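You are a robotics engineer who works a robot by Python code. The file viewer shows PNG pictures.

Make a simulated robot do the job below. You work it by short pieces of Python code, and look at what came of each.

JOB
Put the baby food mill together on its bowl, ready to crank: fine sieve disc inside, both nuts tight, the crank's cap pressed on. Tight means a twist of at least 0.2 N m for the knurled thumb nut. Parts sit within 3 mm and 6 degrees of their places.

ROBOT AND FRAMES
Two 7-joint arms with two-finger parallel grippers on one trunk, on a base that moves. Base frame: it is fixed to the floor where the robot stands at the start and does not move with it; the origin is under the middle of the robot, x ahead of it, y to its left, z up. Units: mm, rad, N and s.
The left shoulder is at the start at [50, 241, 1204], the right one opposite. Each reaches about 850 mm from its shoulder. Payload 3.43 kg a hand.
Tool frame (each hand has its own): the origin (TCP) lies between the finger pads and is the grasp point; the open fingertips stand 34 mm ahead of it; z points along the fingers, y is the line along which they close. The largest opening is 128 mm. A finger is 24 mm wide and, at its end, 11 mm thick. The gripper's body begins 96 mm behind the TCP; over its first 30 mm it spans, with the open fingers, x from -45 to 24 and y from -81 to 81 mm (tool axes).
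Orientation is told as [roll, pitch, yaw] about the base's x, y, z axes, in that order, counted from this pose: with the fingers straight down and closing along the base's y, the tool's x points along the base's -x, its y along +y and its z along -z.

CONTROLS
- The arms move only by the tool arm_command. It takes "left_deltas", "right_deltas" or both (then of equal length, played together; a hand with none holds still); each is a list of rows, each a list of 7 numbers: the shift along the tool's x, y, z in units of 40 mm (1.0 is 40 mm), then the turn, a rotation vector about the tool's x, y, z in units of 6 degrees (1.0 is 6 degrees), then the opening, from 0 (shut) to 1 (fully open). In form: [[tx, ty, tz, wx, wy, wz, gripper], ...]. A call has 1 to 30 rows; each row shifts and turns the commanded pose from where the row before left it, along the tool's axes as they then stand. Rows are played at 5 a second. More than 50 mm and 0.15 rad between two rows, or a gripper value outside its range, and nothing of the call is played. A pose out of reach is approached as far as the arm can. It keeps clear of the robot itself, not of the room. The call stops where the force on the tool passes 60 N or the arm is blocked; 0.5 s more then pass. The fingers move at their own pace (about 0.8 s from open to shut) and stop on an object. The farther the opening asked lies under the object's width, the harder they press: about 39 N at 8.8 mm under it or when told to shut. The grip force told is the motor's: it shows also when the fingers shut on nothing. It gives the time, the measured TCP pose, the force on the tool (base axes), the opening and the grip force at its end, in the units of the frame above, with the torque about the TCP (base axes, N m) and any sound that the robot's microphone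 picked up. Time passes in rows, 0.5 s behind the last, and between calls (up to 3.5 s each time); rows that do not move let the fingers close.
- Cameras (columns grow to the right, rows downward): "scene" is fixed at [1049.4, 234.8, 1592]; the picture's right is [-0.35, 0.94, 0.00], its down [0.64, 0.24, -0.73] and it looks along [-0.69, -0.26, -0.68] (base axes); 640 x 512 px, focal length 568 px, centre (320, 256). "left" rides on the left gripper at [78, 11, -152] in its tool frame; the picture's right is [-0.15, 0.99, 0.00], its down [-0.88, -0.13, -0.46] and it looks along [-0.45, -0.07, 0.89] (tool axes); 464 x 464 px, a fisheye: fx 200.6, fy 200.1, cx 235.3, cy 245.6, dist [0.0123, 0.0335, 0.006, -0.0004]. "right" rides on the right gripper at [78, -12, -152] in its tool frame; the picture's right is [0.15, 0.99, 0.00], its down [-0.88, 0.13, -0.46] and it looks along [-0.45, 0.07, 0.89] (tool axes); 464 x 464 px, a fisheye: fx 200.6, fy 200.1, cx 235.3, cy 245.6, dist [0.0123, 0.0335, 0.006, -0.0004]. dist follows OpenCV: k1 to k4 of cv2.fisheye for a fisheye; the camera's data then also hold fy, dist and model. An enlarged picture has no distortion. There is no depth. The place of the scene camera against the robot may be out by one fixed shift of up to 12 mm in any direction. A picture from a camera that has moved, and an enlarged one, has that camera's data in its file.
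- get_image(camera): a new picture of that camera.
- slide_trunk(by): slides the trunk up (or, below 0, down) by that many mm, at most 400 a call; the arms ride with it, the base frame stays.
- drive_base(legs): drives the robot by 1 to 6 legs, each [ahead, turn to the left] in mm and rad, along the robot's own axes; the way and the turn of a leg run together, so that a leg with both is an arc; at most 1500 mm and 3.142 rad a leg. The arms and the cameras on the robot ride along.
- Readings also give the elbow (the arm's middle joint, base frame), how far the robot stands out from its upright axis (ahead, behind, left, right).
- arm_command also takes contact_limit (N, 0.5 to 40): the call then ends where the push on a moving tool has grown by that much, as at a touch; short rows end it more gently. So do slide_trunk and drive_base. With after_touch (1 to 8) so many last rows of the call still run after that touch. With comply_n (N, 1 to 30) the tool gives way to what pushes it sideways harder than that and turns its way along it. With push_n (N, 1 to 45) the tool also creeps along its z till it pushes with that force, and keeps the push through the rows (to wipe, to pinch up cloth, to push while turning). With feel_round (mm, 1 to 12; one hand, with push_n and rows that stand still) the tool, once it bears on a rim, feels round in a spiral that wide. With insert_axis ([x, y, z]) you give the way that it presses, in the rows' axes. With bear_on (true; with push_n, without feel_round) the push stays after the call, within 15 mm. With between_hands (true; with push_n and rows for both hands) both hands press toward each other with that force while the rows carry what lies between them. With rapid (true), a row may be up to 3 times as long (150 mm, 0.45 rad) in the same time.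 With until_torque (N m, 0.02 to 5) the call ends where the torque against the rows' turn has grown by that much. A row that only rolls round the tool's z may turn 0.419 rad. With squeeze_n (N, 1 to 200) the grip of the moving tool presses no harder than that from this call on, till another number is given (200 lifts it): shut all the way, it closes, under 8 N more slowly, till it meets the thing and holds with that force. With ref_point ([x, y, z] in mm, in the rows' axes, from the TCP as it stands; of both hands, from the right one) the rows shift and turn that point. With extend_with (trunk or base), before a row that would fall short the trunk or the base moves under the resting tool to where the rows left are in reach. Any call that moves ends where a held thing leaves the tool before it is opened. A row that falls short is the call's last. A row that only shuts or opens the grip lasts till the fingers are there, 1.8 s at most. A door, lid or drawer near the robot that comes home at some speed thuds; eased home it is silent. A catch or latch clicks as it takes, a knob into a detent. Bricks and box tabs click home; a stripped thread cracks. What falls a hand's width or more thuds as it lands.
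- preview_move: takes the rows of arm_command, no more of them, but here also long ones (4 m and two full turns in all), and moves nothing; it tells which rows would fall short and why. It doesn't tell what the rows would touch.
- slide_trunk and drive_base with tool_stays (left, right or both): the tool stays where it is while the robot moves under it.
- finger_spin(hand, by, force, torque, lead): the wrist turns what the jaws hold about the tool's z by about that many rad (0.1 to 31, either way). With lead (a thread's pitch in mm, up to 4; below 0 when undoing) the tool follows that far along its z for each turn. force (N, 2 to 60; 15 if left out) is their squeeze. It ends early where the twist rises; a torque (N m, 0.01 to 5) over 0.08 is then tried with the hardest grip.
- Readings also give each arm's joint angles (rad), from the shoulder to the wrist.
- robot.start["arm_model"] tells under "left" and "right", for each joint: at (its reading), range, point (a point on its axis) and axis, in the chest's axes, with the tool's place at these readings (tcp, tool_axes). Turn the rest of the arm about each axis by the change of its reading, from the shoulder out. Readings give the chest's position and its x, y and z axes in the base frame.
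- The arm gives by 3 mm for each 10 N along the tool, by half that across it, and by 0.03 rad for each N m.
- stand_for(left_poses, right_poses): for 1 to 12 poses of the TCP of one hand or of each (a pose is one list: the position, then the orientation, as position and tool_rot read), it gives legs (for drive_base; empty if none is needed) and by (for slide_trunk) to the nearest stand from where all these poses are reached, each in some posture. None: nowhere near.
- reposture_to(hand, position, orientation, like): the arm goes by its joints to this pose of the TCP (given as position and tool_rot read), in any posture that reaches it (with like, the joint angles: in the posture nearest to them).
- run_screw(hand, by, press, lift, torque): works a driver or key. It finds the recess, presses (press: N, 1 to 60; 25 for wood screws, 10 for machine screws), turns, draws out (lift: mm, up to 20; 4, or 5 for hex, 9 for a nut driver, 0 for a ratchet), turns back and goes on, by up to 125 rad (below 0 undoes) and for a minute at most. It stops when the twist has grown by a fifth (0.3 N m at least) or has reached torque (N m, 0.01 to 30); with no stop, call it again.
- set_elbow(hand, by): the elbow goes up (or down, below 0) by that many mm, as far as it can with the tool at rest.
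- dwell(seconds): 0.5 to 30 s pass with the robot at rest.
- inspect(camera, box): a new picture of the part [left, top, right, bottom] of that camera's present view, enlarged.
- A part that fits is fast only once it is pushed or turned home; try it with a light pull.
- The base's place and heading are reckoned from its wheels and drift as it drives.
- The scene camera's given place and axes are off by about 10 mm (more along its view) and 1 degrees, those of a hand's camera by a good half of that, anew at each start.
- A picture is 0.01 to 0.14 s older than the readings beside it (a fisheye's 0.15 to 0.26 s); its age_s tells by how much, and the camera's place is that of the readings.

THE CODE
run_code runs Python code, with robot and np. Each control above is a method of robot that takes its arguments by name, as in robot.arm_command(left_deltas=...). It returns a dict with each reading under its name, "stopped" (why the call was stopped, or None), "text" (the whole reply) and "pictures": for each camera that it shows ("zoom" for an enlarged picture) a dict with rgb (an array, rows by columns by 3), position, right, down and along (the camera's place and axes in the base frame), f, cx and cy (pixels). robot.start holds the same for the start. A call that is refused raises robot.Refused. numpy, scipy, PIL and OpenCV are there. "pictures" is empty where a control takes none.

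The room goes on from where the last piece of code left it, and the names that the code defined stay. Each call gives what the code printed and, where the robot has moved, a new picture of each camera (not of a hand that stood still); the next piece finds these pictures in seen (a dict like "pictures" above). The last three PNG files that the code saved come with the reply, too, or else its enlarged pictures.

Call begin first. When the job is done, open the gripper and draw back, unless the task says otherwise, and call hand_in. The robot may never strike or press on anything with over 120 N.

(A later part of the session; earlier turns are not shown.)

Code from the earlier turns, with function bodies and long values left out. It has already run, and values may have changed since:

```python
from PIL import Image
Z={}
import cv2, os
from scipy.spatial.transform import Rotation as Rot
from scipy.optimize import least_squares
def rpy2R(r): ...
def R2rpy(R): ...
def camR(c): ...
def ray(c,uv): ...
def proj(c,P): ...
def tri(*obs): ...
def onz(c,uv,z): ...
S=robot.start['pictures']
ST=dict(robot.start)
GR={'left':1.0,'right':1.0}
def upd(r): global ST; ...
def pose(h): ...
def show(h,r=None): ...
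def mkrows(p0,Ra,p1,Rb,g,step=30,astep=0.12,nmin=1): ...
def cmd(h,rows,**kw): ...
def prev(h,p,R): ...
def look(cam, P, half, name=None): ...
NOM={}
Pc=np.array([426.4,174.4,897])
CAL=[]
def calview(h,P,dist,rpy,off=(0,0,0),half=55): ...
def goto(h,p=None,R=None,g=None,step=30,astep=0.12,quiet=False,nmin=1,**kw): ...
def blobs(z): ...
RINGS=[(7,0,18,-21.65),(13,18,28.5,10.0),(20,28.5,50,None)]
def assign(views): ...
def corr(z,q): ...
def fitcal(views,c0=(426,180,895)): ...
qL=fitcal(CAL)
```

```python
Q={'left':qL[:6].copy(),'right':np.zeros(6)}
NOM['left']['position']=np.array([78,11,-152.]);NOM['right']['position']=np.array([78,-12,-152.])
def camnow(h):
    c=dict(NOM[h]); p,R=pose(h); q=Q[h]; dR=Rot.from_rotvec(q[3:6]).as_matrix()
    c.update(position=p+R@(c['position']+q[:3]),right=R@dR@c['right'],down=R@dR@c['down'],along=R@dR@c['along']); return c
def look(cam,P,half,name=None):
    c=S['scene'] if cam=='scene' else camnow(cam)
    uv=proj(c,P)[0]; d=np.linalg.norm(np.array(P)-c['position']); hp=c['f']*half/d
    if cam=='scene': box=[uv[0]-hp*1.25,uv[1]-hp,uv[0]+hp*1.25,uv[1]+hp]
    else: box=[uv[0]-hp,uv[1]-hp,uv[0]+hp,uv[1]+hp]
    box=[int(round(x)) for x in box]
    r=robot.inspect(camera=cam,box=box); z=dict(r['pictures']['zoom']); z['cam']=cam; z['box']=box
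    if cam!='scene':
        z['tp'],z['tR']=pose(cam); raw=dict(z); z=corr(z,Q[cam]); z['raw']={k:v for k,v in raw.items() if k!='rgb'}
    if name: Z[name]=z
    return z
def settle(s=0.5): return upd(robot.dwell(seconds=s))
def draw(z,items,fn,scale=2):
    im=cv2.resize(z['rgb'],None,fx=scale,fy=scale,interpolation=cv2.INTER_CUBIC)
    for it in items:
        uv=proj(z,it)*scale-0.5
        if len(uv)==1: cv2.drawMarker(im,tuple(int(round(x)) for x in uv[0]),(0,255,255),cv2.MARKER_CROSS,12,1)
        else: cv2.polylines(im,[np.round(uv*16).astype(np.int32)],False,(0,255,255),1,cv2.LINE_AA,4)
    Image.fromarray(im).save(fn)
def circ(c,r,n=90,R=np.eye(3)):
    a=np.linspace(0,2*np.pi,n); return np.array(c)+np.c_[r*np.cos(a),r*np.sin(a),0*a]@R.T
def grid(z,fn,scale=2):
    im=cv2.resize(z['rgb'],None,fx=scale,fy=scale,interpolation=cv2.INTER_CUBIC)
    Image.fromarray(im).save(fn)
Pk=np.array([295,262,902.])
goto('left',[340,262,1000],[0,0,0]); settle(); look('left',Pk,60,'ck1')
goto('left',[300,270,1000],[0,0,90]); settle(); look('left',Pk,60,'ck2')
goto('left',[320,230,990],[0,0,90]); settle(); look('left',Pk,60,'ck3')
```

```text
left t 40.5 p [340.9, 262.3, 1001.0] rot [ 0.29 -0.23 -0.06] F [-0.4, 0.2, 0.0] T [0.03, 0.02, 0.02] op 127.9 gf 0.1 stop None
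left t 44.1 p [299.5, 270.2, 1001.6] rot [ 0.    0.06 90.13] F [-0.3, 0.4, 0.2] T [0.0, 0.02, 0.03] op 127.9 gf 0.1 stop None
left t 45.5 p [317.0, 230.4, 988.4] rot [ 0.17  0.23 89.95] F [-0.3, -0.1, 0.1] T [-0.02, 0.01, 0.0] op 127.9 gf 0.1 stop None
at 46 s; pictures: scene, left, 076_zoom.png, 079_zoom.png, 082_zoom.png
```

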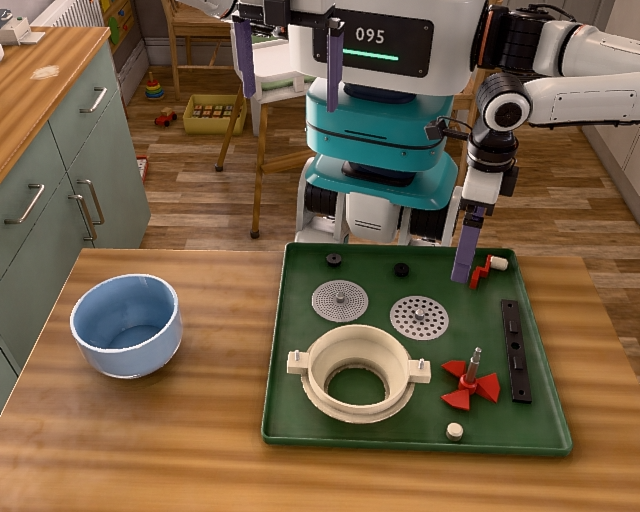

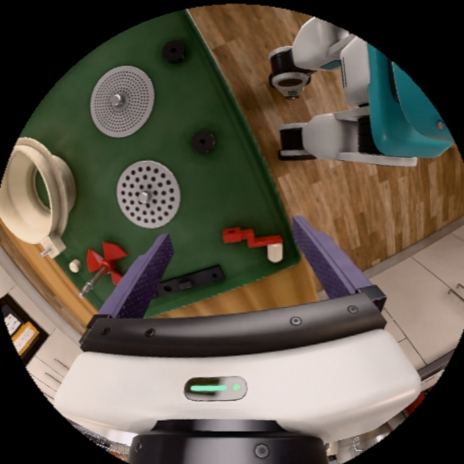

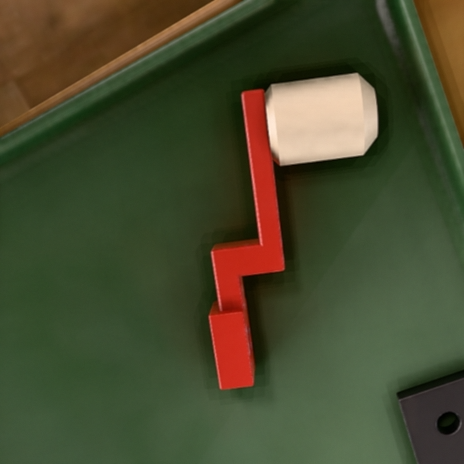

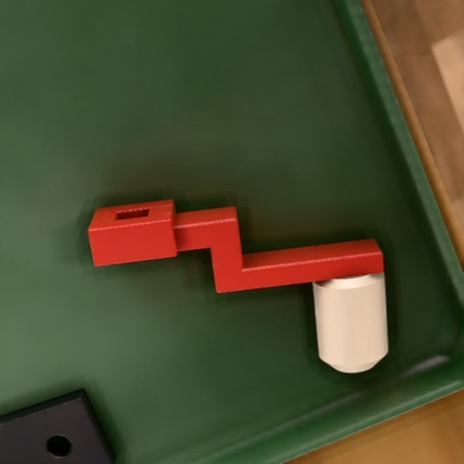

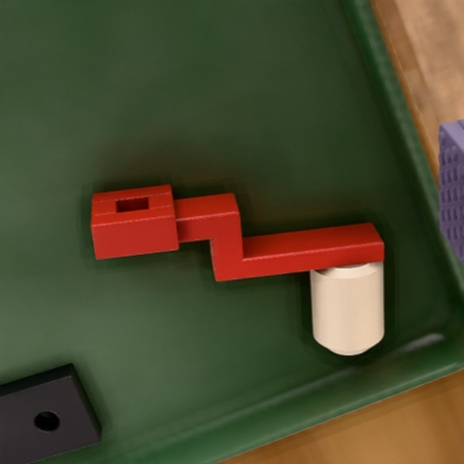

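```python
k1,k2,k3=Z['ck1'],Z['ck2'],Z['ck3']
for n,a1,a2,a3 in [('hub +x-y',(220,389),(88,229),(91,226)),('hub +x+y',(255,385),(95,267),(96,259)),('hub -x-y',(209,316),(173,220),(175,216)),('hub -x+y',(246,311),(177,255),(179,248)),('step out -y',(211,251),(238,218),(240,210)),('step out +y',(285,270),(216,293),(217,281)),('end -y',(241,93),(383,254),(385,241)),('end +y',(263,91),(384,273),(385,260))]:
    print(n,*tri((k1,a1),(k2,a2),(k3,a3)))
goto('left',[440,310,1040],[0,0,90]); settle(); look('left',[440,324,900],95,'br1')
goto('left',[490,300,1050],[0,0,0]); settle(); look('left',[440,324,900],95,'br2')
look('left',[536,268,940],60,'ro1')
```

```text
hub +x-y [328.82 249.73 914.15] [0.59 1.25 0.9 ]
hub +x+y [329.37 260.04 912.97] [0.59 1.05 0.84]
hub -x-y [307.12 250.35 914.02] [0.82 1.01 0.78]
hub -x+y [307.67 260.6  911.6 ] [0.98 1.29 1.12]
step out -y [290.53 253.54 908.82] [0.96 0.96 1.01]
step out +y [298.87 273.22 909.01] [0.69 1.31 1.18]
end -y [253.38 268.27 908.88] [0.82 0.74 1.16]
end +y [253.58 273.84 908.81] [0.99 0.88 1.21]
left t 47.7 p [440.1, 311.4, 1040.2] rot [ 0.23  0.46 90.07] F [0.0, -0.3, 0.5] T [0.01, 0.0, -0.03] op 127.9 gf 0.0 stop None
left t 51.4 p [490.5, 297.8, 1048.9] rot [0.46 0.   0.  ] F [-0.4, 0.2, -1.3] T [0.02, -0.01, -0.01] op 127.9 gf 0.0 stop None
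at 52 s; pictures: scene, left, 086_zoom.png, 089_zoom.png, 090_zoom.png
```

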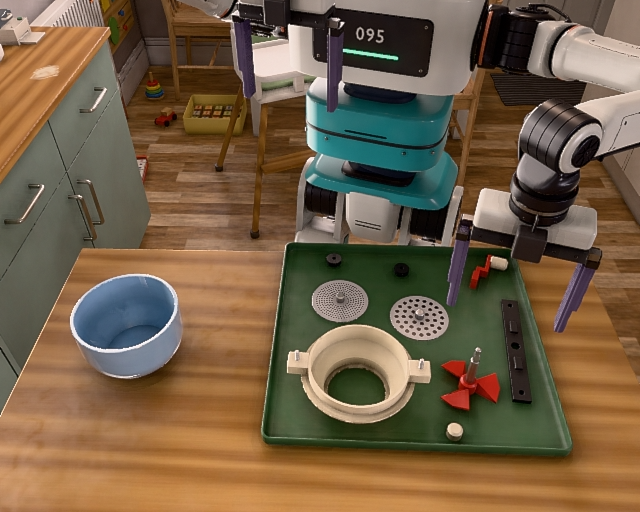

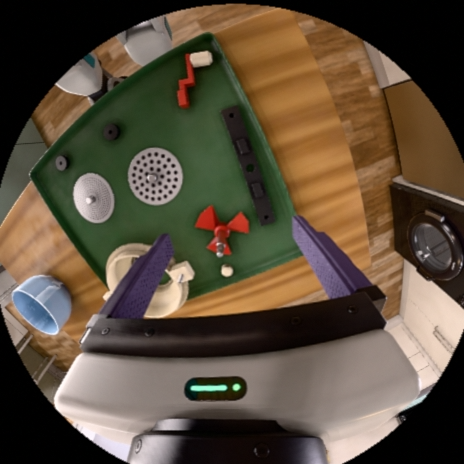

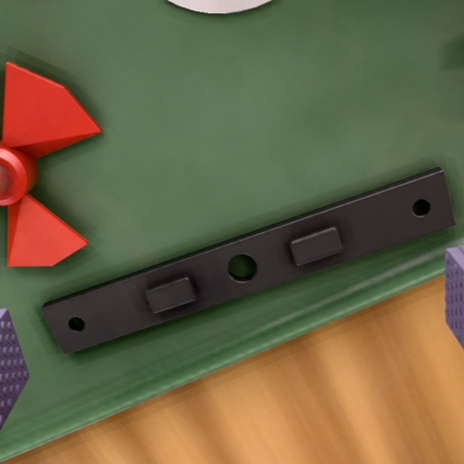

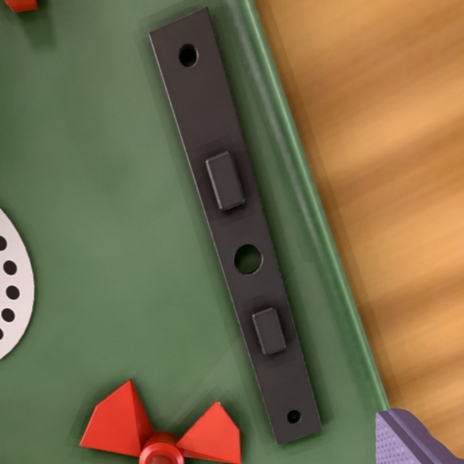

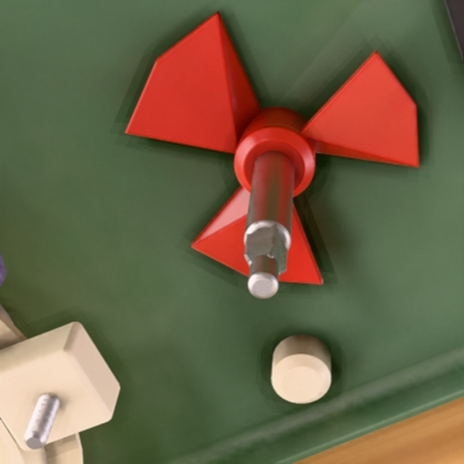

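```python
b1,b2=Z['br1'],Z['br2']
for n,a1,a2 in [('hole near',(422,208),(188,55)),('hole mid',(242,268),(248,259)),('hole far',(76,325),(293,417)),('corner near -y',(445,173),(149,33)),('corner near +y',(455,224),(207,7)),('corner far -y',(42,307),(278,444)),('corner far +y',(66,354),(323,431)),('rib near',(317,246),(225,180)),('rib far',(171,297),(269,331))]:
    print(n,*tri((b1,a1),(b2,a2)))
goto('left',[560,265,1060],[0,0,90]); settle(); look('left',[545,268,940],65,'ro2'); look('left',[615,262,900],25,'cap1')
goto('left',[600,130,1075],[0,0,19]); settle(); look('left',[600,125,950],105,'bo1')
```

```text
hole near [355.88 319.86 892.86] [0.25 0.25]
hole mid [439.64 336.87 891.17] [0.23 0.23]
hole far [522.52 352.61 894.92] [0.15 0.15]
corner near -y [346.7  304.87 896.21] [0.01 0.01]
corner near +y [340.67 330.11 890.75] [0.25 0.25]
corner far -y [539.04 343.72 888.69] [0.49 0.49]
corner far +y [533.28 368.82 892.03] [0.77 0.77]
rib near [404.32 329.54 896.23] [0.19 0.19]
rib far [473.86 343.21 899.31] [0.28 0.28]
left t 55.1 p [561.0, 266.0, 1060.6] rot [ 0.11  0.06 90.24] F [-0.4, -0.2, -0.8] T [0.0, -0.02, 0.02] op 127.9 gf 0.1 stop None
left t 58.2 p [599.1, 129.6, 1076.2] rot [-0.11 -0.46 18.91] F [0.2, 0.5, -0.3] T [0.01, 0.01, 0.02] op 127.9 gf 0.0 stop None
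at 59 s; pictures: scene, left, 094_zoom.png, 095_zoom.png, 098_zoom.png
```

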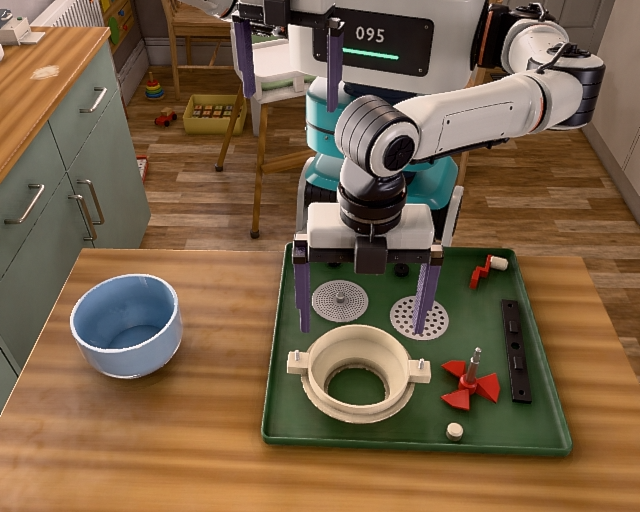

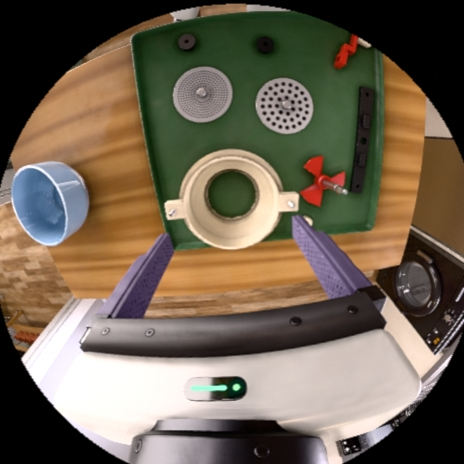

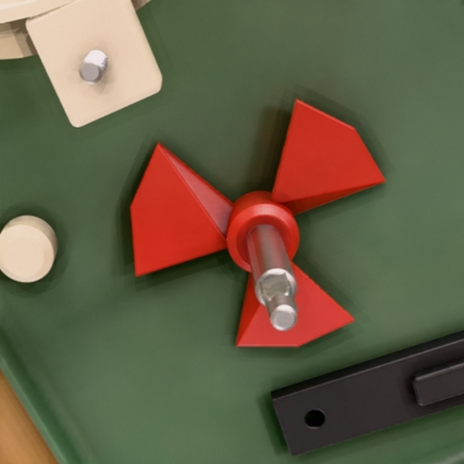

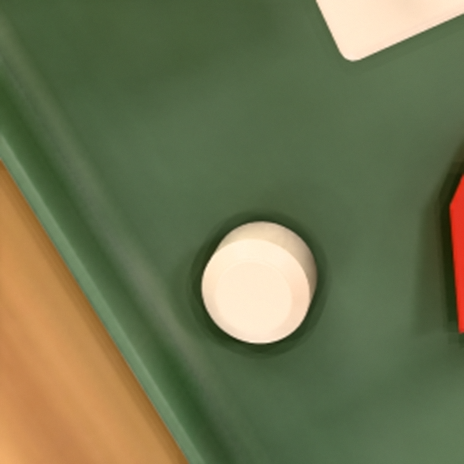

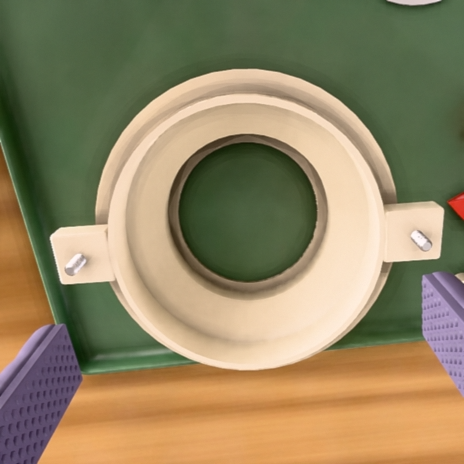

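```python
Z['s_coarse']=look('scene',[426,176,895],55)
Z['s_bridge']=look('scene',[440,325,900],80)
OBS={
 'coarsepin':[('nuts',(615,368)),('crank',(91,329))],
 'studL':[('body',(554,225)),('rotor',(72,157)),('bo1',(426,246)),('ro2',(89,73)),('ro1',(33,442))],
 'studR':[('body',(83,192)),('bo1',(70,270))],
 'shaft':[('shaft',(348,90)),('ro1',(263,286)),('ro2',(284,317))],
 'cap':[('rotor',(201,430)),('ro1',(300,378)),('cap1',(253,292))],
 'bh_near':[('crank',(503,299)),('br1',(422,208)),('br2',(188,55)),('ck1',(448,422)),('ck2',(58,446)),('ck3',(47,420))],
 'bh_mid':[('crank',(528,485)),('rotor',(440,102)),('br1',(242,268)),('br2',(248,259))],
 'bh_far':[('rotor',(465,285)),('br1',(76,325)),('br2',(293,417)),('ro2',(315,419))],
 'hub1':[('crank2',(147,331)),('ck1',(220,389)),('ck2',(88,229)),('ck3',(91,226))],
 'hub2':[('crank2',(201,341)),('ck1',(255,385)),('ck2',(95,267)),('ck3',(96,259))],
 'hub3':[('crank2',(174,234)),('ck1',(209,316)),('ck2',(173,220)),('ck3',(175,216))],
 'end1':[('crank2',(305,90)),('ck1',(241,93)),('ck2',(383,254)),('ck3',(385,241))],
 'end2':[('crank2',(336,95)),('ck1',(263,91)),('ck2',(384,273)),('ck3',(385,260))],
 'blade1':[('rotor',(149,182)),('ro1',(125,133)),('ro2',(296,99))],
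 'blade2':[('rotor',(362,209)),('ro1',(376,51)),('ro2',(354,320))],
 'blade3':[('rotor',(257,354)),('ro1',(323,284)),('ro2',(136,275))],
}
for k in('body','rotor','crank','bowl','nuts','shaft','crank2'): Z[k]['cam']='scene'
OBS['hub1'][0]=('crank2',(155,309));OBS['hub2'][0]=('crank2',(208,319))
del OBS['coarsepin']
def scorr(z,q):
    c=dict(z); dR=Rot.from_rotvec(q[3:6]).as_matrix(); c['position']=z['position']+q[:3]
    for k in('right','down','along'): c[k]=dR@z[k]
    return c
names=list(OBS); hv=sorted({v for o in OBS.values() for v,_ in o if Z[v]['cam']!='scene'})
zc=Z['s_coarse']
def res(x,rep=False):
    qs=x[:6]; qv={v:x[6+6*i:12+6*i] for i,v in enumerate(hv)}; Ps=x[6+6*len(hv):].reshape(-1,3); out=[qs[:3]/10,qs[3:]/0.015]
    for v in hv: out+=[qv[v][:3]/0.6,qv[v][3:]/0.002]
    for n,P in zip(names,Ps):
        es=[]
        for v,uv in OBS[n]:
            c=scorr(Z[v],qs if Z[v]['cam']=='scene' else qv[v]); e=(proj(c,P)[0]-uv)/c['f']*np.linalg.norm(c['position']-P); out.append(e/0.4); es.append(np.linalg.norm(e))
        if rep: print(n,P,np.array(es))
    return np.concatenate(out)
x0=np.r_[np.zeros(6+6*len(hv)),np.concatenate([tri(*[(Z[v],uv) for v,uv in OBS[n]])[0] for n in names])]
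f=least_squares(res,x0,loss='soft_l1',f_scale=2); res(f.x,True); QS=f.x[:6]; print(QS[:3],np.degrees(QS[3:]))
```

```text
studL [572.01 210.   975.27] [0.08 0.2  0.17 0.22 0.3 ]
studR [614.3   48.02 975.94] [0.04 0.04]
shaft [532.43 277.69 978.79] [0.15 0.25 0.38]
cap [612.76 272.03 901.43] [0.12 0.28 0.13]
bh_near [355.76 318.81 897.63] [0.29 0.16 0.14 0.48 0.24 0.08]
bh_mid [438.19 335.32 897.39] [0.11 0.22 0.24 0.31]
bh_far [520.51 351.81 897.9 ] [0.16 0.07 0.31 0.24]
hub1 [329.66 250.11 912.15] [0.23 0.23 0.34 0.35]
hub2 [329.83 260.   912.62] [0.23 0.44 0.09 0.27]
hub3 [307.86 250.72 911.68] [0.18 0.27 0.41 0.29]
end1 [253.64 268.78 906.65] [0.15 0.18 0.36 0.39]
end2 [253.87 274.38 907.06] [0.18 0.31 0.03 0.38]
blade1 [517.39 235.45 902.8 ] [0.46 0.23 0.28]
blade2 [503.65 312.21 903.01] [0.13 0.25 0.33]
blade3 [577.25 285.3  902.36] [0.11 0.33 0.36]
[ 1.51  4.85 -2.02] [-0.28  0.05 -0.86]
at 59 s; pictures: 100_zoom.png, 101_zoom.png
```

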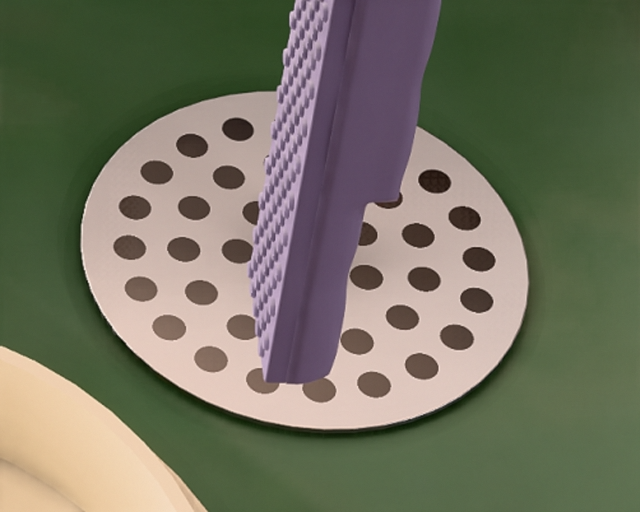

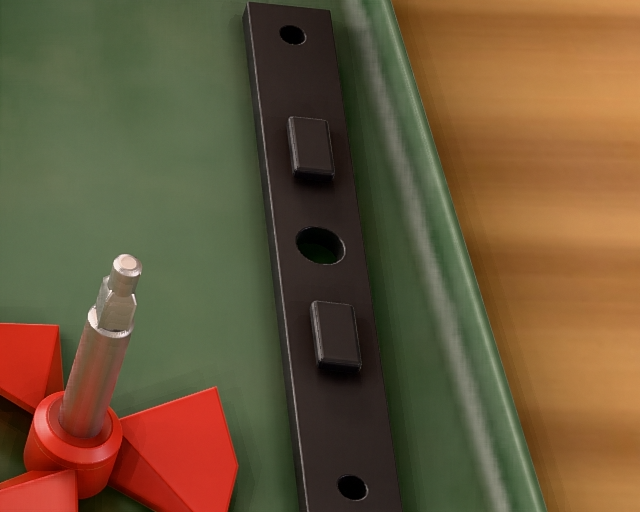

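```python
for v in hv: Z[v]=scorr(Z[v],f.x[6+6*hv.index(v):12+6*hv.index(v)])
for k in list(Z):
    if Z[k].get('cam')=='scene': Z[k]['raw']={a:b for a,b in Z[k].items() if a!='rgb'}; Z[k]=scorr(Z[k],QS)
SC=scorr(S['scene'],QS)
_look=look
def look(cam,P,half,name=None):
    if cam!='scene': return _look(cam,P,half,name)
    uv=proj(SC,P)[0]; d=np.linalg.norm(np.array(P)-SC['position']); hp=SC['f']*half/d
    box=[int(round(x)) for x in [uv[0]-hp*1.25,uv[1]-hp,uv[0]+hp*1.25,uv[1]+hp]]
    z=dict(robot.inspect(camera='scene',box=box)['pictures']['zoom']); z['cam']='scene'; z['raw']={a:b for a,b in z.items() if a!='rgb'}; z=scorr(z,QS)
    if name: Z[name]=z
    return z
def fitcirc(obs,x0,fix=()):
    x0=np.array(x0,float); fr=[i for i in range(4) if i not in fix]
    def r(y):
        x=x0.copy();x[fr]=y
        return np.array([np.hypot(*(onz(z,uv,x[2])[:2]-x[:2]))-x[3] for z,pts in obs for uv in pts])
    f=least_squares(r,x0[fr]); x=x0.copy();x[fr]=f.x; return x,round(float(np.sqrt((f.fun**2).mean())),2)
B,B1=Z['body'],Z['bo1']
rim=fitcirc([(B,[(126,240),(300,93),(504,260),(320,406),(180,137),(440,143),(180,354)]),(B1,[(107,235),(246,102),(383,235),(246,370)])],[593,129,955,68]);print('rim outer',rim)
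fl=fitcirc([(B,[(98,285),(320,463),(525,320),(150,160),(490,183),(180,415),(460,420)]),(B1,[(95,215),(246,68),(397,200),(140,112),(350,110)])],[593,129,930,78]);print('flange',fl)
le=fitcirc([(B,[(300,254),(198,350),(416,350),(230,281),(385,289)]),(B1,[(179,210),(248,142),(317,212),(248,282)])],[593,129,893,40]);print('ledge in',le)
lo=fitcirc([(B,[(300,215),(185,330),(431,340),(220,247),(390,252)]),(B1,[(168,214),(248,133),(327,215),(248,298)])],[593,129,910,45]);print('cone bottom',lo)
bw=fitcirc([(Z['bowl'],[(86,245),(380,38),(546,160),(260,375),(180,103),(450,315),(130,337),(490,65)])],[637,-220,975,72],fix=());print('bowl out',bw)
draw(B,[circ(x[0][:3],x[0][3]) for x in(rim,fl,le,lo)],'a.png',scale=2)
draw(B1,[circ(x[0][:3],x[0][3]) for x in(rim,fl,le,lo)],'b.png')
print('lugs')
for a1,a2 in [((52,195),(59,283)),((46,246),(62,285)),((582,232),(443,205)),((586,285),(440,258))]: print(onz(B,a1,960),onz(B1,a2,960))
print('stud base',tri((B,(552,257)),(B1,(415,235)),(Z['ro1'],(50,403))))
```

```text
rim outer (array([594.85, 128.79, 959.04,  67.86]), 0.62)
flange (array([593.35, 129.17, 940.07,  78.98]), 0.42)
ledge in (array([593.64, 128.92, 891.2 ,  41.65]), 0.43)
cone bottom (array([592.77, 128.35, 907.81,  46.49]), 0.94)
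bowl out (array([1050.91,  239.66, 1589.98,    0.  ]), 0.0)
lugs
[608.03  32.77 960.  ] [628.57  38.5  960.  ]
[629.94  39.29 960.  ] [629.37  40.02 960.  ]
[559.71 219.43 960.  ] [554.93 217.23 960.  ]
[581.93 225.42 960.  ] [580.11 224.63 960.  ]
stud base (array([572.09, 210.43, 957.2 ]), array([1.01, 0.8 , 0.43]))
at 59 s; pictures: a.png, b.png
```

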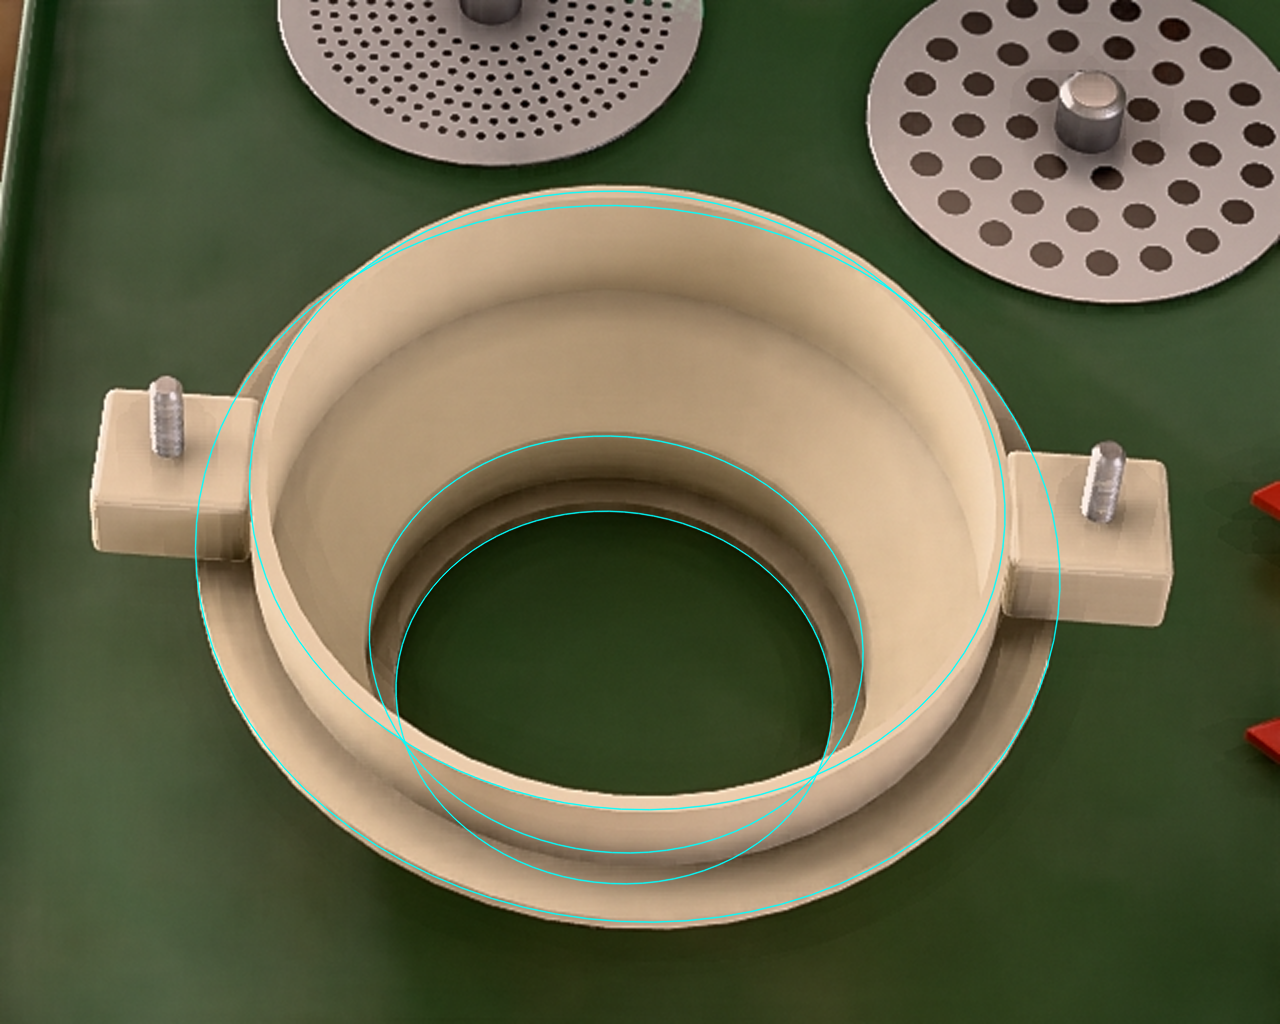

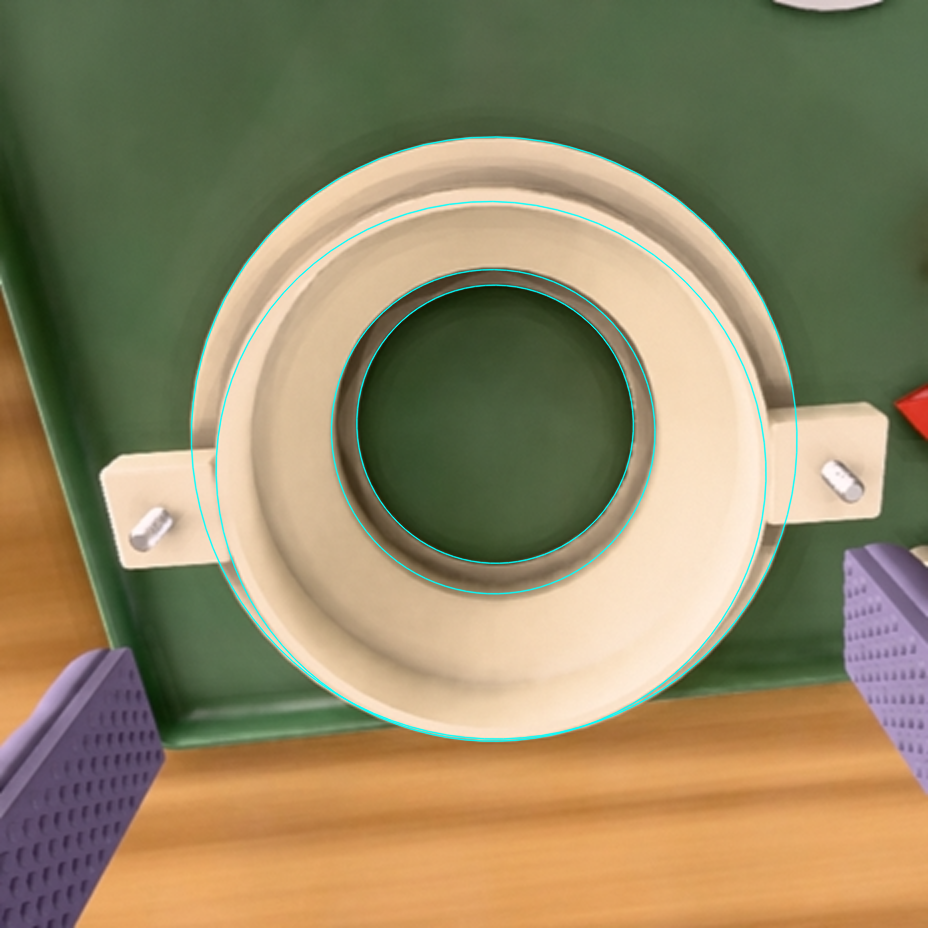

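```python
zb=look('left',[637,-215,950],110,'bowlL')
goto('left',[330,120,1080],[0,25,0]); settle()
w1=look('left',[0,0,300],550,'w1')
goto('left',[330,400,1080],[0,15,-40]); settle()
w2=look('left',[0,0,300],550,'w2')
```

```text
Traceback (most recent call last):
  File "code16", line 2, in <module>
    zb=look('left',[637,-215,950],110,'bowlL')
  File "code15", line 8, in look
    if cam!='scene': return _look(cam,P,half,name)
                            ~~~~~^^^^^^^^^^^^^^^^^
  File "code11", line 13, in look
    r=robot.inspect(camera=cam,box=box); z=dict(r['pictures']['zoom']); z['cam']=cam; z['box']=box
Refused: -2 is not a number from 0 to 464
at 59 s; pictures: none, as the robot has not moved
```

```python
def look(cam,P,half,name=None):
    c=SC if cam=='scene' else camnow(cam)
    uv=proj(c,P)[0]; d=np.linalg.norm(np.array(P)-c['position']); hp=c['f']*half/d
    W,H,asp=(640,512,1.25) if cam=='scene' else (464,464,1)
    u=np.clip(uv[0],hp*asp,W-hp*asp); v=np.clip(uv[1],hp,H-hp)
    box=[int(round(x)) for x in [u-hp*asp,v-hp,u+hp*asp,v+hp]]
    z=dict(robot.inspect(camera=cam,box=box)['pictures']['zoom']); z['cam']=cam; z['box']=box
    if cam!='scene': z['tp'],z['tR']=pose(cam)
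    z['raw']={k:v for k,v in z.items() if k!='rgb'}
    z=scorr(z,QS) if cam=='scene' else corr(z,Q[cam])
    if name: Z[name]=z
    return z
zb=look('left',[637,-215,950],110,'bowlL')
goto('left',[330,120,1080],[0,20,0]); settle()
w1=look('left',[0,0,300],400,'w1')
goto('left',[330,350,1080],[0,15,-30]); settle()
w2=look('left',[0,0,300],400,'w2')
```

```text
left t 60.9 p [329.7, 119.6, 1080.4] rot [ 0.11 20.    0.34] F [0.1, 1.1, 0.0] T [-0.04, -0.01, 0.02] op 127.9 gf 0.1 stop None
left t 63.4 p [333.5, 350.8, 1080.5] rot [ -0.34  15.24 -30.37] F [0.1, -0.9, 0.0] T [0.01, 0.01, 0.02] op 127.9 gf 0.0 stop None
at 64 s; pictures: scene, left, 102_zoom.png, 105_zoom.png, 108_zoom.png
```

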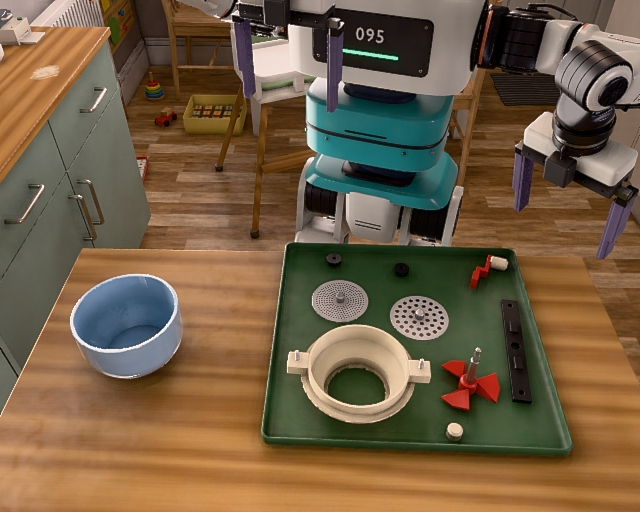

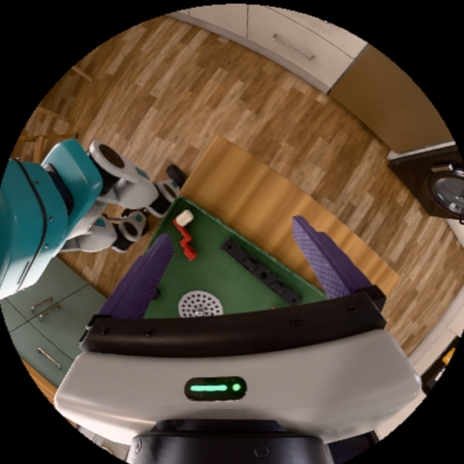

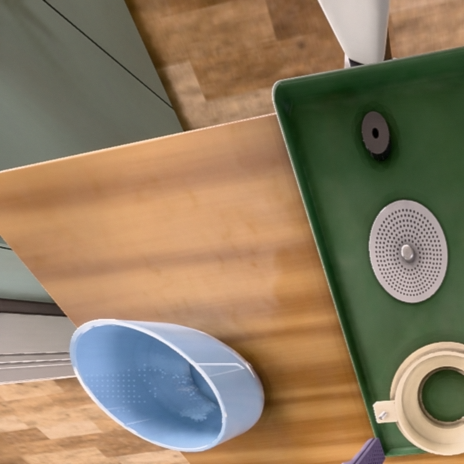

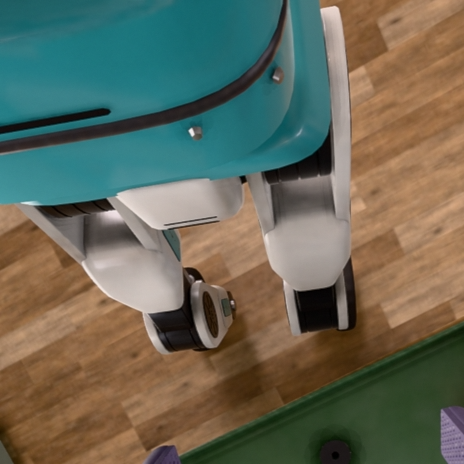

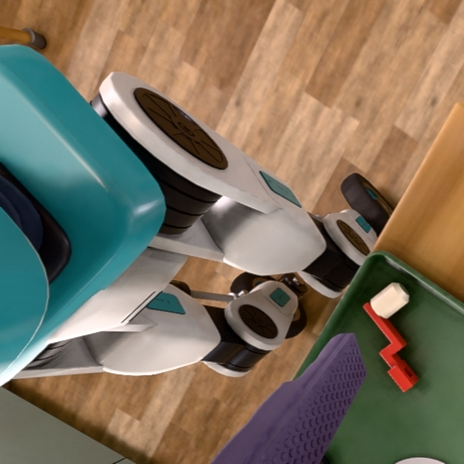

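```python
print('knee L',tri((w1,(318,330)),(w2,(324,290))))
print('knee R',tri((w1,(182,351)),(w2,(240,367))))
print('hip corner',tri((w1,(325,145)),(w2,(162,215))))
bw=fitcirc([(Z['bowl'],[(86,245),(380,38),(546,160),(260,375),(180,103),(450,315),(130,337),(490,65)]),(zb,[(70,345),(105,320),(225,420),(190,450),(130,425),(170,340)])],[637,-220,975,72],fix=());print('bowl out',bw)
draw(zb,[circ(bw[0][:3],bw[0][3])],'a.png')
draw(Z['bowl'],[circ(bw[0][:3],bw[0][3]),circ(bw[0][:3],bw[0][3]-4)],'b.png',scale=1)
print([onz(SC,uv,886) for uv in [(82,249),(580,257)]])
print(robot.stand_for(left_poses=[[637,-220,1000,0,0,0],[637,-220,1150,0,0,0],[615,272,930,0,0,0],[440,335,930,0,0,0],[326,255,930,0,0,0]],right_poses=[[637,-290,1000,0,0,0]])['text'])
```

```text
knee L (array([156.12, 128.62, 576.63]), array([9.62, 9.62]))
knee R (array([ 146.78, -112.41,  515.33]), array([8.59, 8.59]))
hip corner (array([ 64.12, 157.86, 846.48]), array([0.54, 0.54]))
bowl out (array([ 631.03, -210.66,  977.36,   74.53]), 1.9)
[array([ 463.35, -442.44,  886.  ]), array([180.45, 427.15, 886.  ])]
legs: [[0.0, -0.983], [270.4, 0.0], [0.0, 0.983]]
by: 0.0
at 64 s; pictures: scene, a.png, b.png
```

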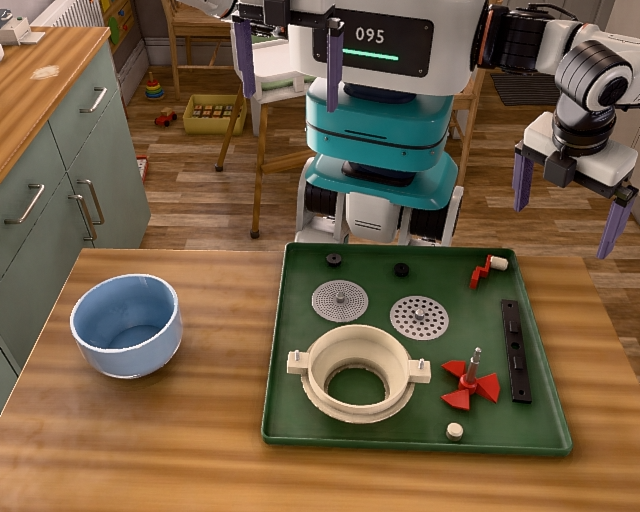

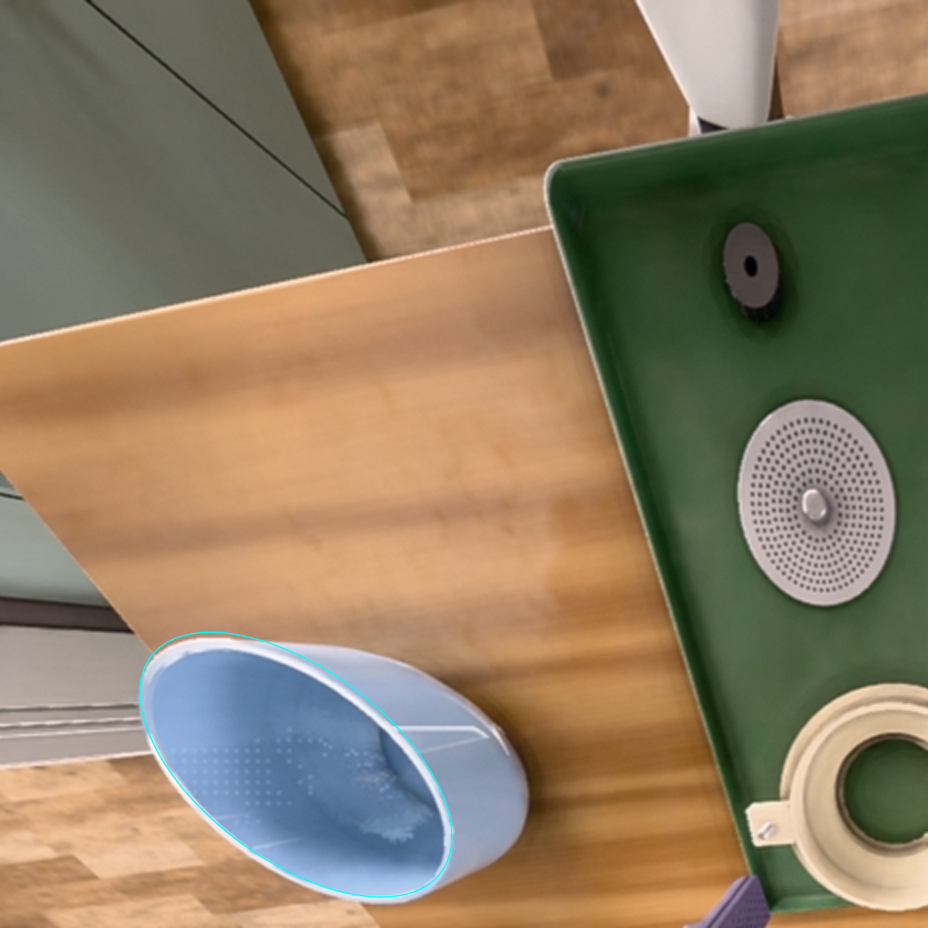

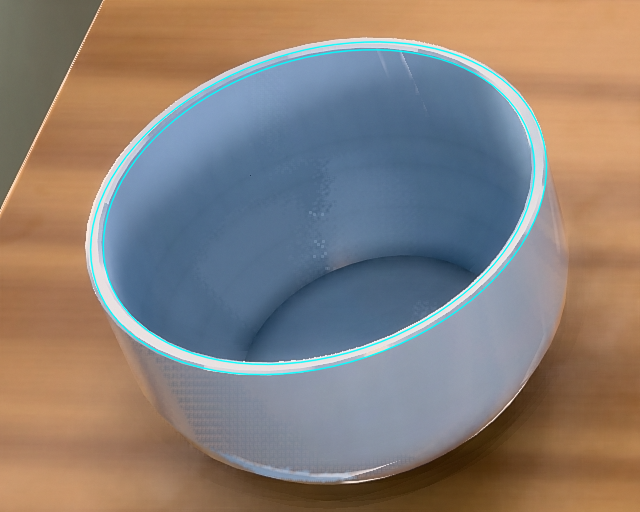

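```python
goto('left',[335,164,1170],[0,0,0])
r=upd(robot.drive_base(legs=[[0,-1.146]])); print(r['stopped'],r['robot x, y, heading'],r['stands out'])
r=upd(robot.drive_base(legs=[[272,0]])); print(r['stopped'],r['robot x, y, heading'],r['stands out'])
```

```text
left t 65.7 p [332.4, 162.4, 1168.5] rot [ 0.11 -0.29  0.  ] F [-0.4, -0.3, -0.2] T [-0.01, 0.01, 0.03] op 127.9 gf 0.0 stop None
None [-2.7, -0.1, -1.112] [377.0, 280.0, 503.0, 438.0]
None [120.9, -240.9, -1.117] [378.0, 280.0, 503.0, 437.0]
at 71 s; pictures: scene, right, left
```

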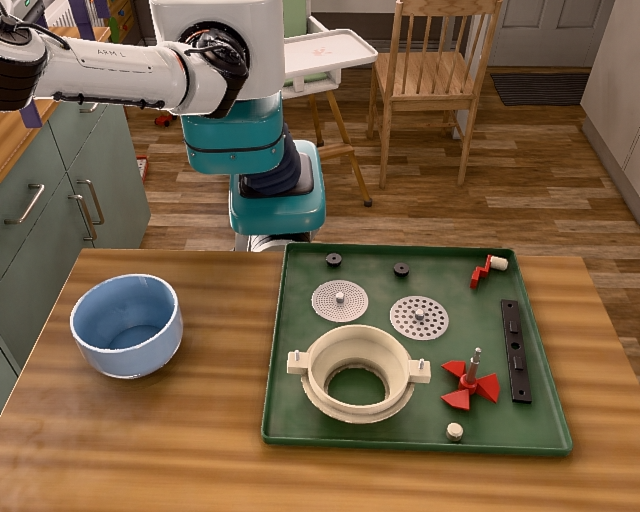

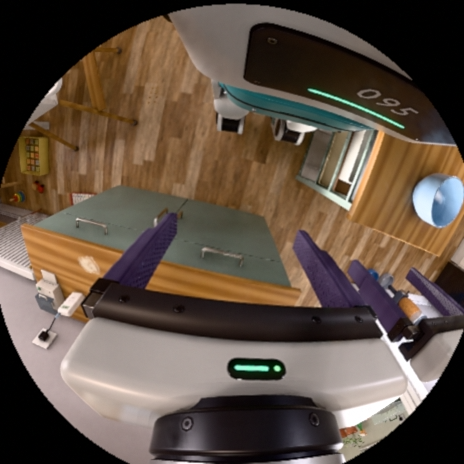

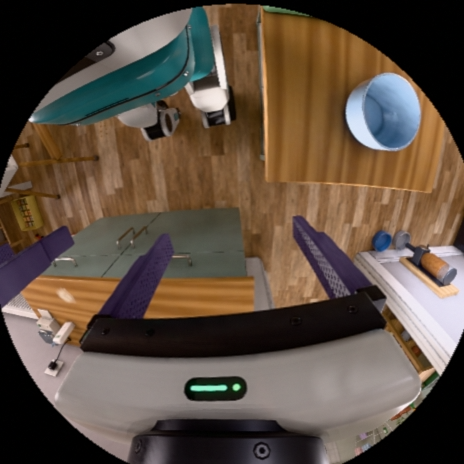

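```python
z=robot.inspect(camera='left',box=[170,0,330,160])['pictures']['zoom']
z2=robot.inspect(camera='right',box=[250,90,400,240])['pictures']['zoom']
uvec=np.array([.951,.309,0]); vvec=np.array([-.309,.951,0])
print(np.array(z['position'])@uvec)
```

```text
248.56139999999996
at 71 s; pictures: 116_zoom.png, 117_zoom.png
```

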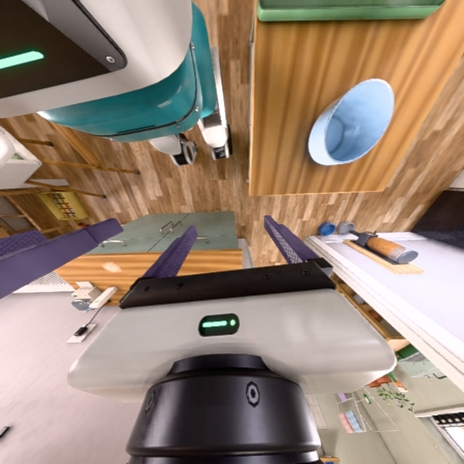

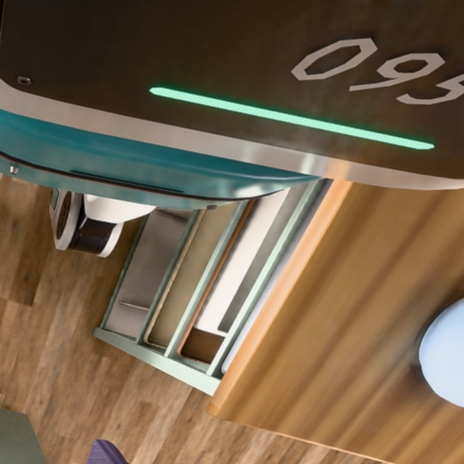

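```python
r=upd(robot.drive_base(legs=[[0,1.13]],contact_limit=10)); print(r['stopped'],r['robot x, y, heading'],r['stands out'])
show('left');show('right')
CAL2=[]
Pc=np.array([425.7,183.5,892])
for dist,rpy in [(170,[0,0,20]),(170,[0,0,80]),(170,[0,0,140])]:
    R=rpy2R(np.radians(rpy)); goto('left',Pc-R@np.array([0,0,dist]),R); settle(); z=look('left',Pc,65); CAL2.append(z)
print(ST['left_joint angles'])
```

```text
None [117.9, -240.5, -0.003] [377.0, 280.0, 503.0, 437.0]
left t 80.4 p [452.7, -79.9, 1167.6] rot [ 0.   -0.23 -0.52] F [-1.0, 0.1, 0.3] T [0.02, -0.02, -0.02] op 127.9 gf 0.0 stop None
right t 80.4 p [410.8, -327.2, 1191.3] rot [ 0.   -0.11 -0.11] F [0.8, -0.1, -0.3] T [0.01, -0.02, -0.03] op 127.8 gf 0.0 stop None
left t 82.9 p [422.8, 183.8, 1061.9] rot [-0.11  0.17 19.94] F [-0.3, -0.3, -0.1] T [0.0, -0.01, 0.01] op 127.9 gf 0.1 stop None
left t 85.6 p [428.4, 183.9, 1061.8] rot [-0.06  0.23 80.39] F [0.1, -0.1, 0.2] T [-0.01, -0.01, 0.0] op 127.9 gf 0.1 stop None
left t 88.2 p [423.9, 184.9, 1060.8] rot [  0.11   0.06 140.03] F [-0.2, -1.0, 0.5] T [-0.03, 0.0, -0.02] op 127.9 gf 0.2 stop None
[1.794, 1.644, -1.442, 2.138, -1.389, 1.874, -0.176]
at 89 s; pictures: scene, right, left, 121_zoom.png, 124_zoom.png, 127_zoom.png
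```

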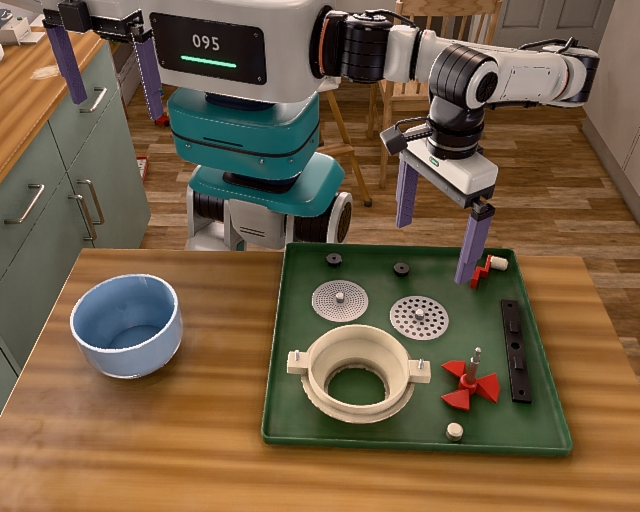

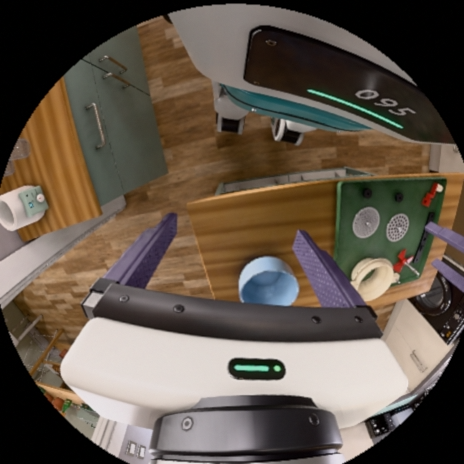

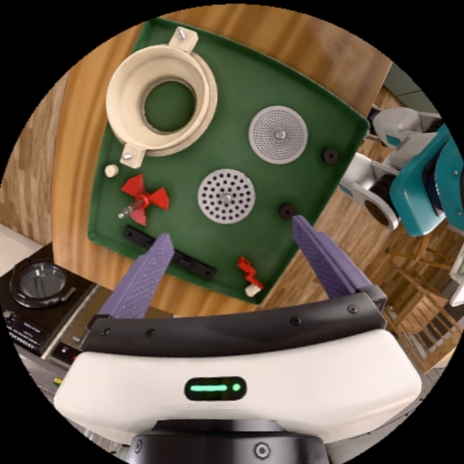

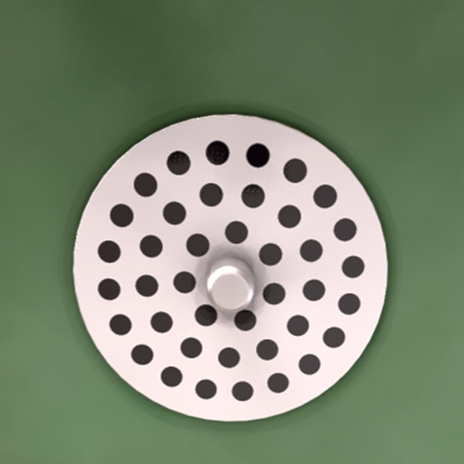

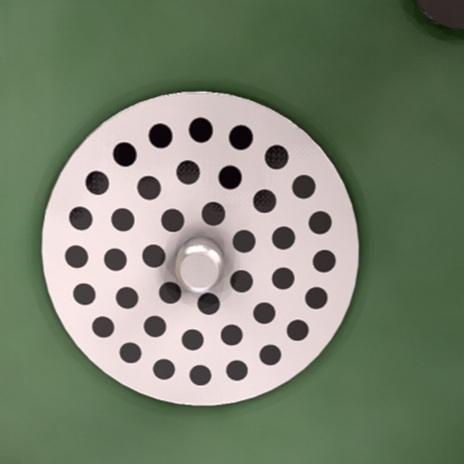

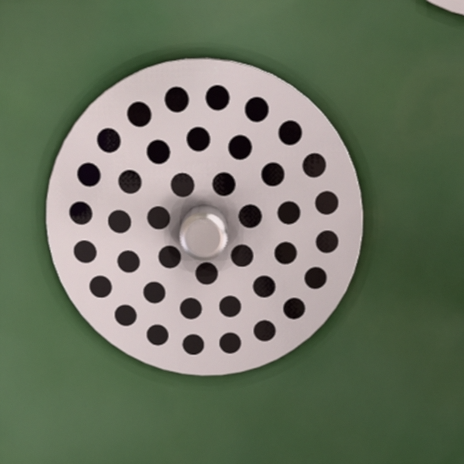

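```python
def discfit(z,zz=892):
    b=blobs(z); P=np.array([onz(z,u,zz) for u in b]); c0=P.mean(0)
    rr=np.linalg.norm(P-c0,axis=1); o=P[rr>rr.max()*0.8]
    f=least_squares(lambda q:np.hypot(o[:,0]-q[0],o[:,1]-q[1])-q[2],[c0[0],c0[1],33]).x
    d=P[:,:2]-f[:2]; rr=np.hypot(*d.T); an=np.arctan2(d[:,1],d[:,0])
    ph=[np.degrees(np.angle(np.exp(1j*n*an[(rr>a)&(rr<b)]).mean())/n) for n,a,b in [(7,0,18),(13,18,31),(20,31,50)]]
    return np.r_[f,ph]
old=np.array([discfit(corr(z,Q['left'])) for z in CAL]); print(old.mean(0),old.std(0))
new=np.array([discfit(z) for z in CAL2]); print(new)
goto('left',[600,130,1075],[0,0,105]); settle(); look('left',[600,130,950],105,'bo2')
goto('left',[640,-200,1100],[0,0,105]); settle(); look('left',[640,-200,950],105,'bw2')
goto('left',[640,-200,1100],[0,0,20]); settle(); look('left',[640,-200,950],105,'bw3')
print(ST['left_joint angles'])
```

```text
[425.79 183.54  36.77 -21.38  10.27  -0.81] [0.77 0.85 0.11 0.05 0.05 0.05]
[[434.6  185.33  36.8  -21.58  10.06  -1.01]
 [434.52 184.2   36.72 -21.6   10.04  -1.04]
 [434.93 183.54  36.7  -21.52  10.1   -0.96]]
left t 90.5 p [600.5, 129.2, 1075.1] rot [  0.52  -0.23 104.85] F [0.3, 0.3, -0.6] T [-0.01, -0.03, 0.03] op 127.9 gf 0.2 stop None
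left t 93.8 p [642.1, -198.2, 1099.7] rot [ -0.06   0.   104.97] F [0.0, -0.9, -0.3] T [0.02, 0.0, -0.01] op 127.9 gf 0.0 stop None
left t 97.2 p [638.7, -200.8, 1097.8] rot [-0.11  0.06 20.05] F [-0.1, 0.6, -0.9] T [-0.01, 0.0, 0.01] op 127.9 gf 0.0 stop None
[1.782, 0.197, -1.463, 1.196, -1.431, 1.782, -1.759]
at 98 s; pictures: scene, left, 131_zoom.png, 134_zoom.png, 137_zoom.png
```

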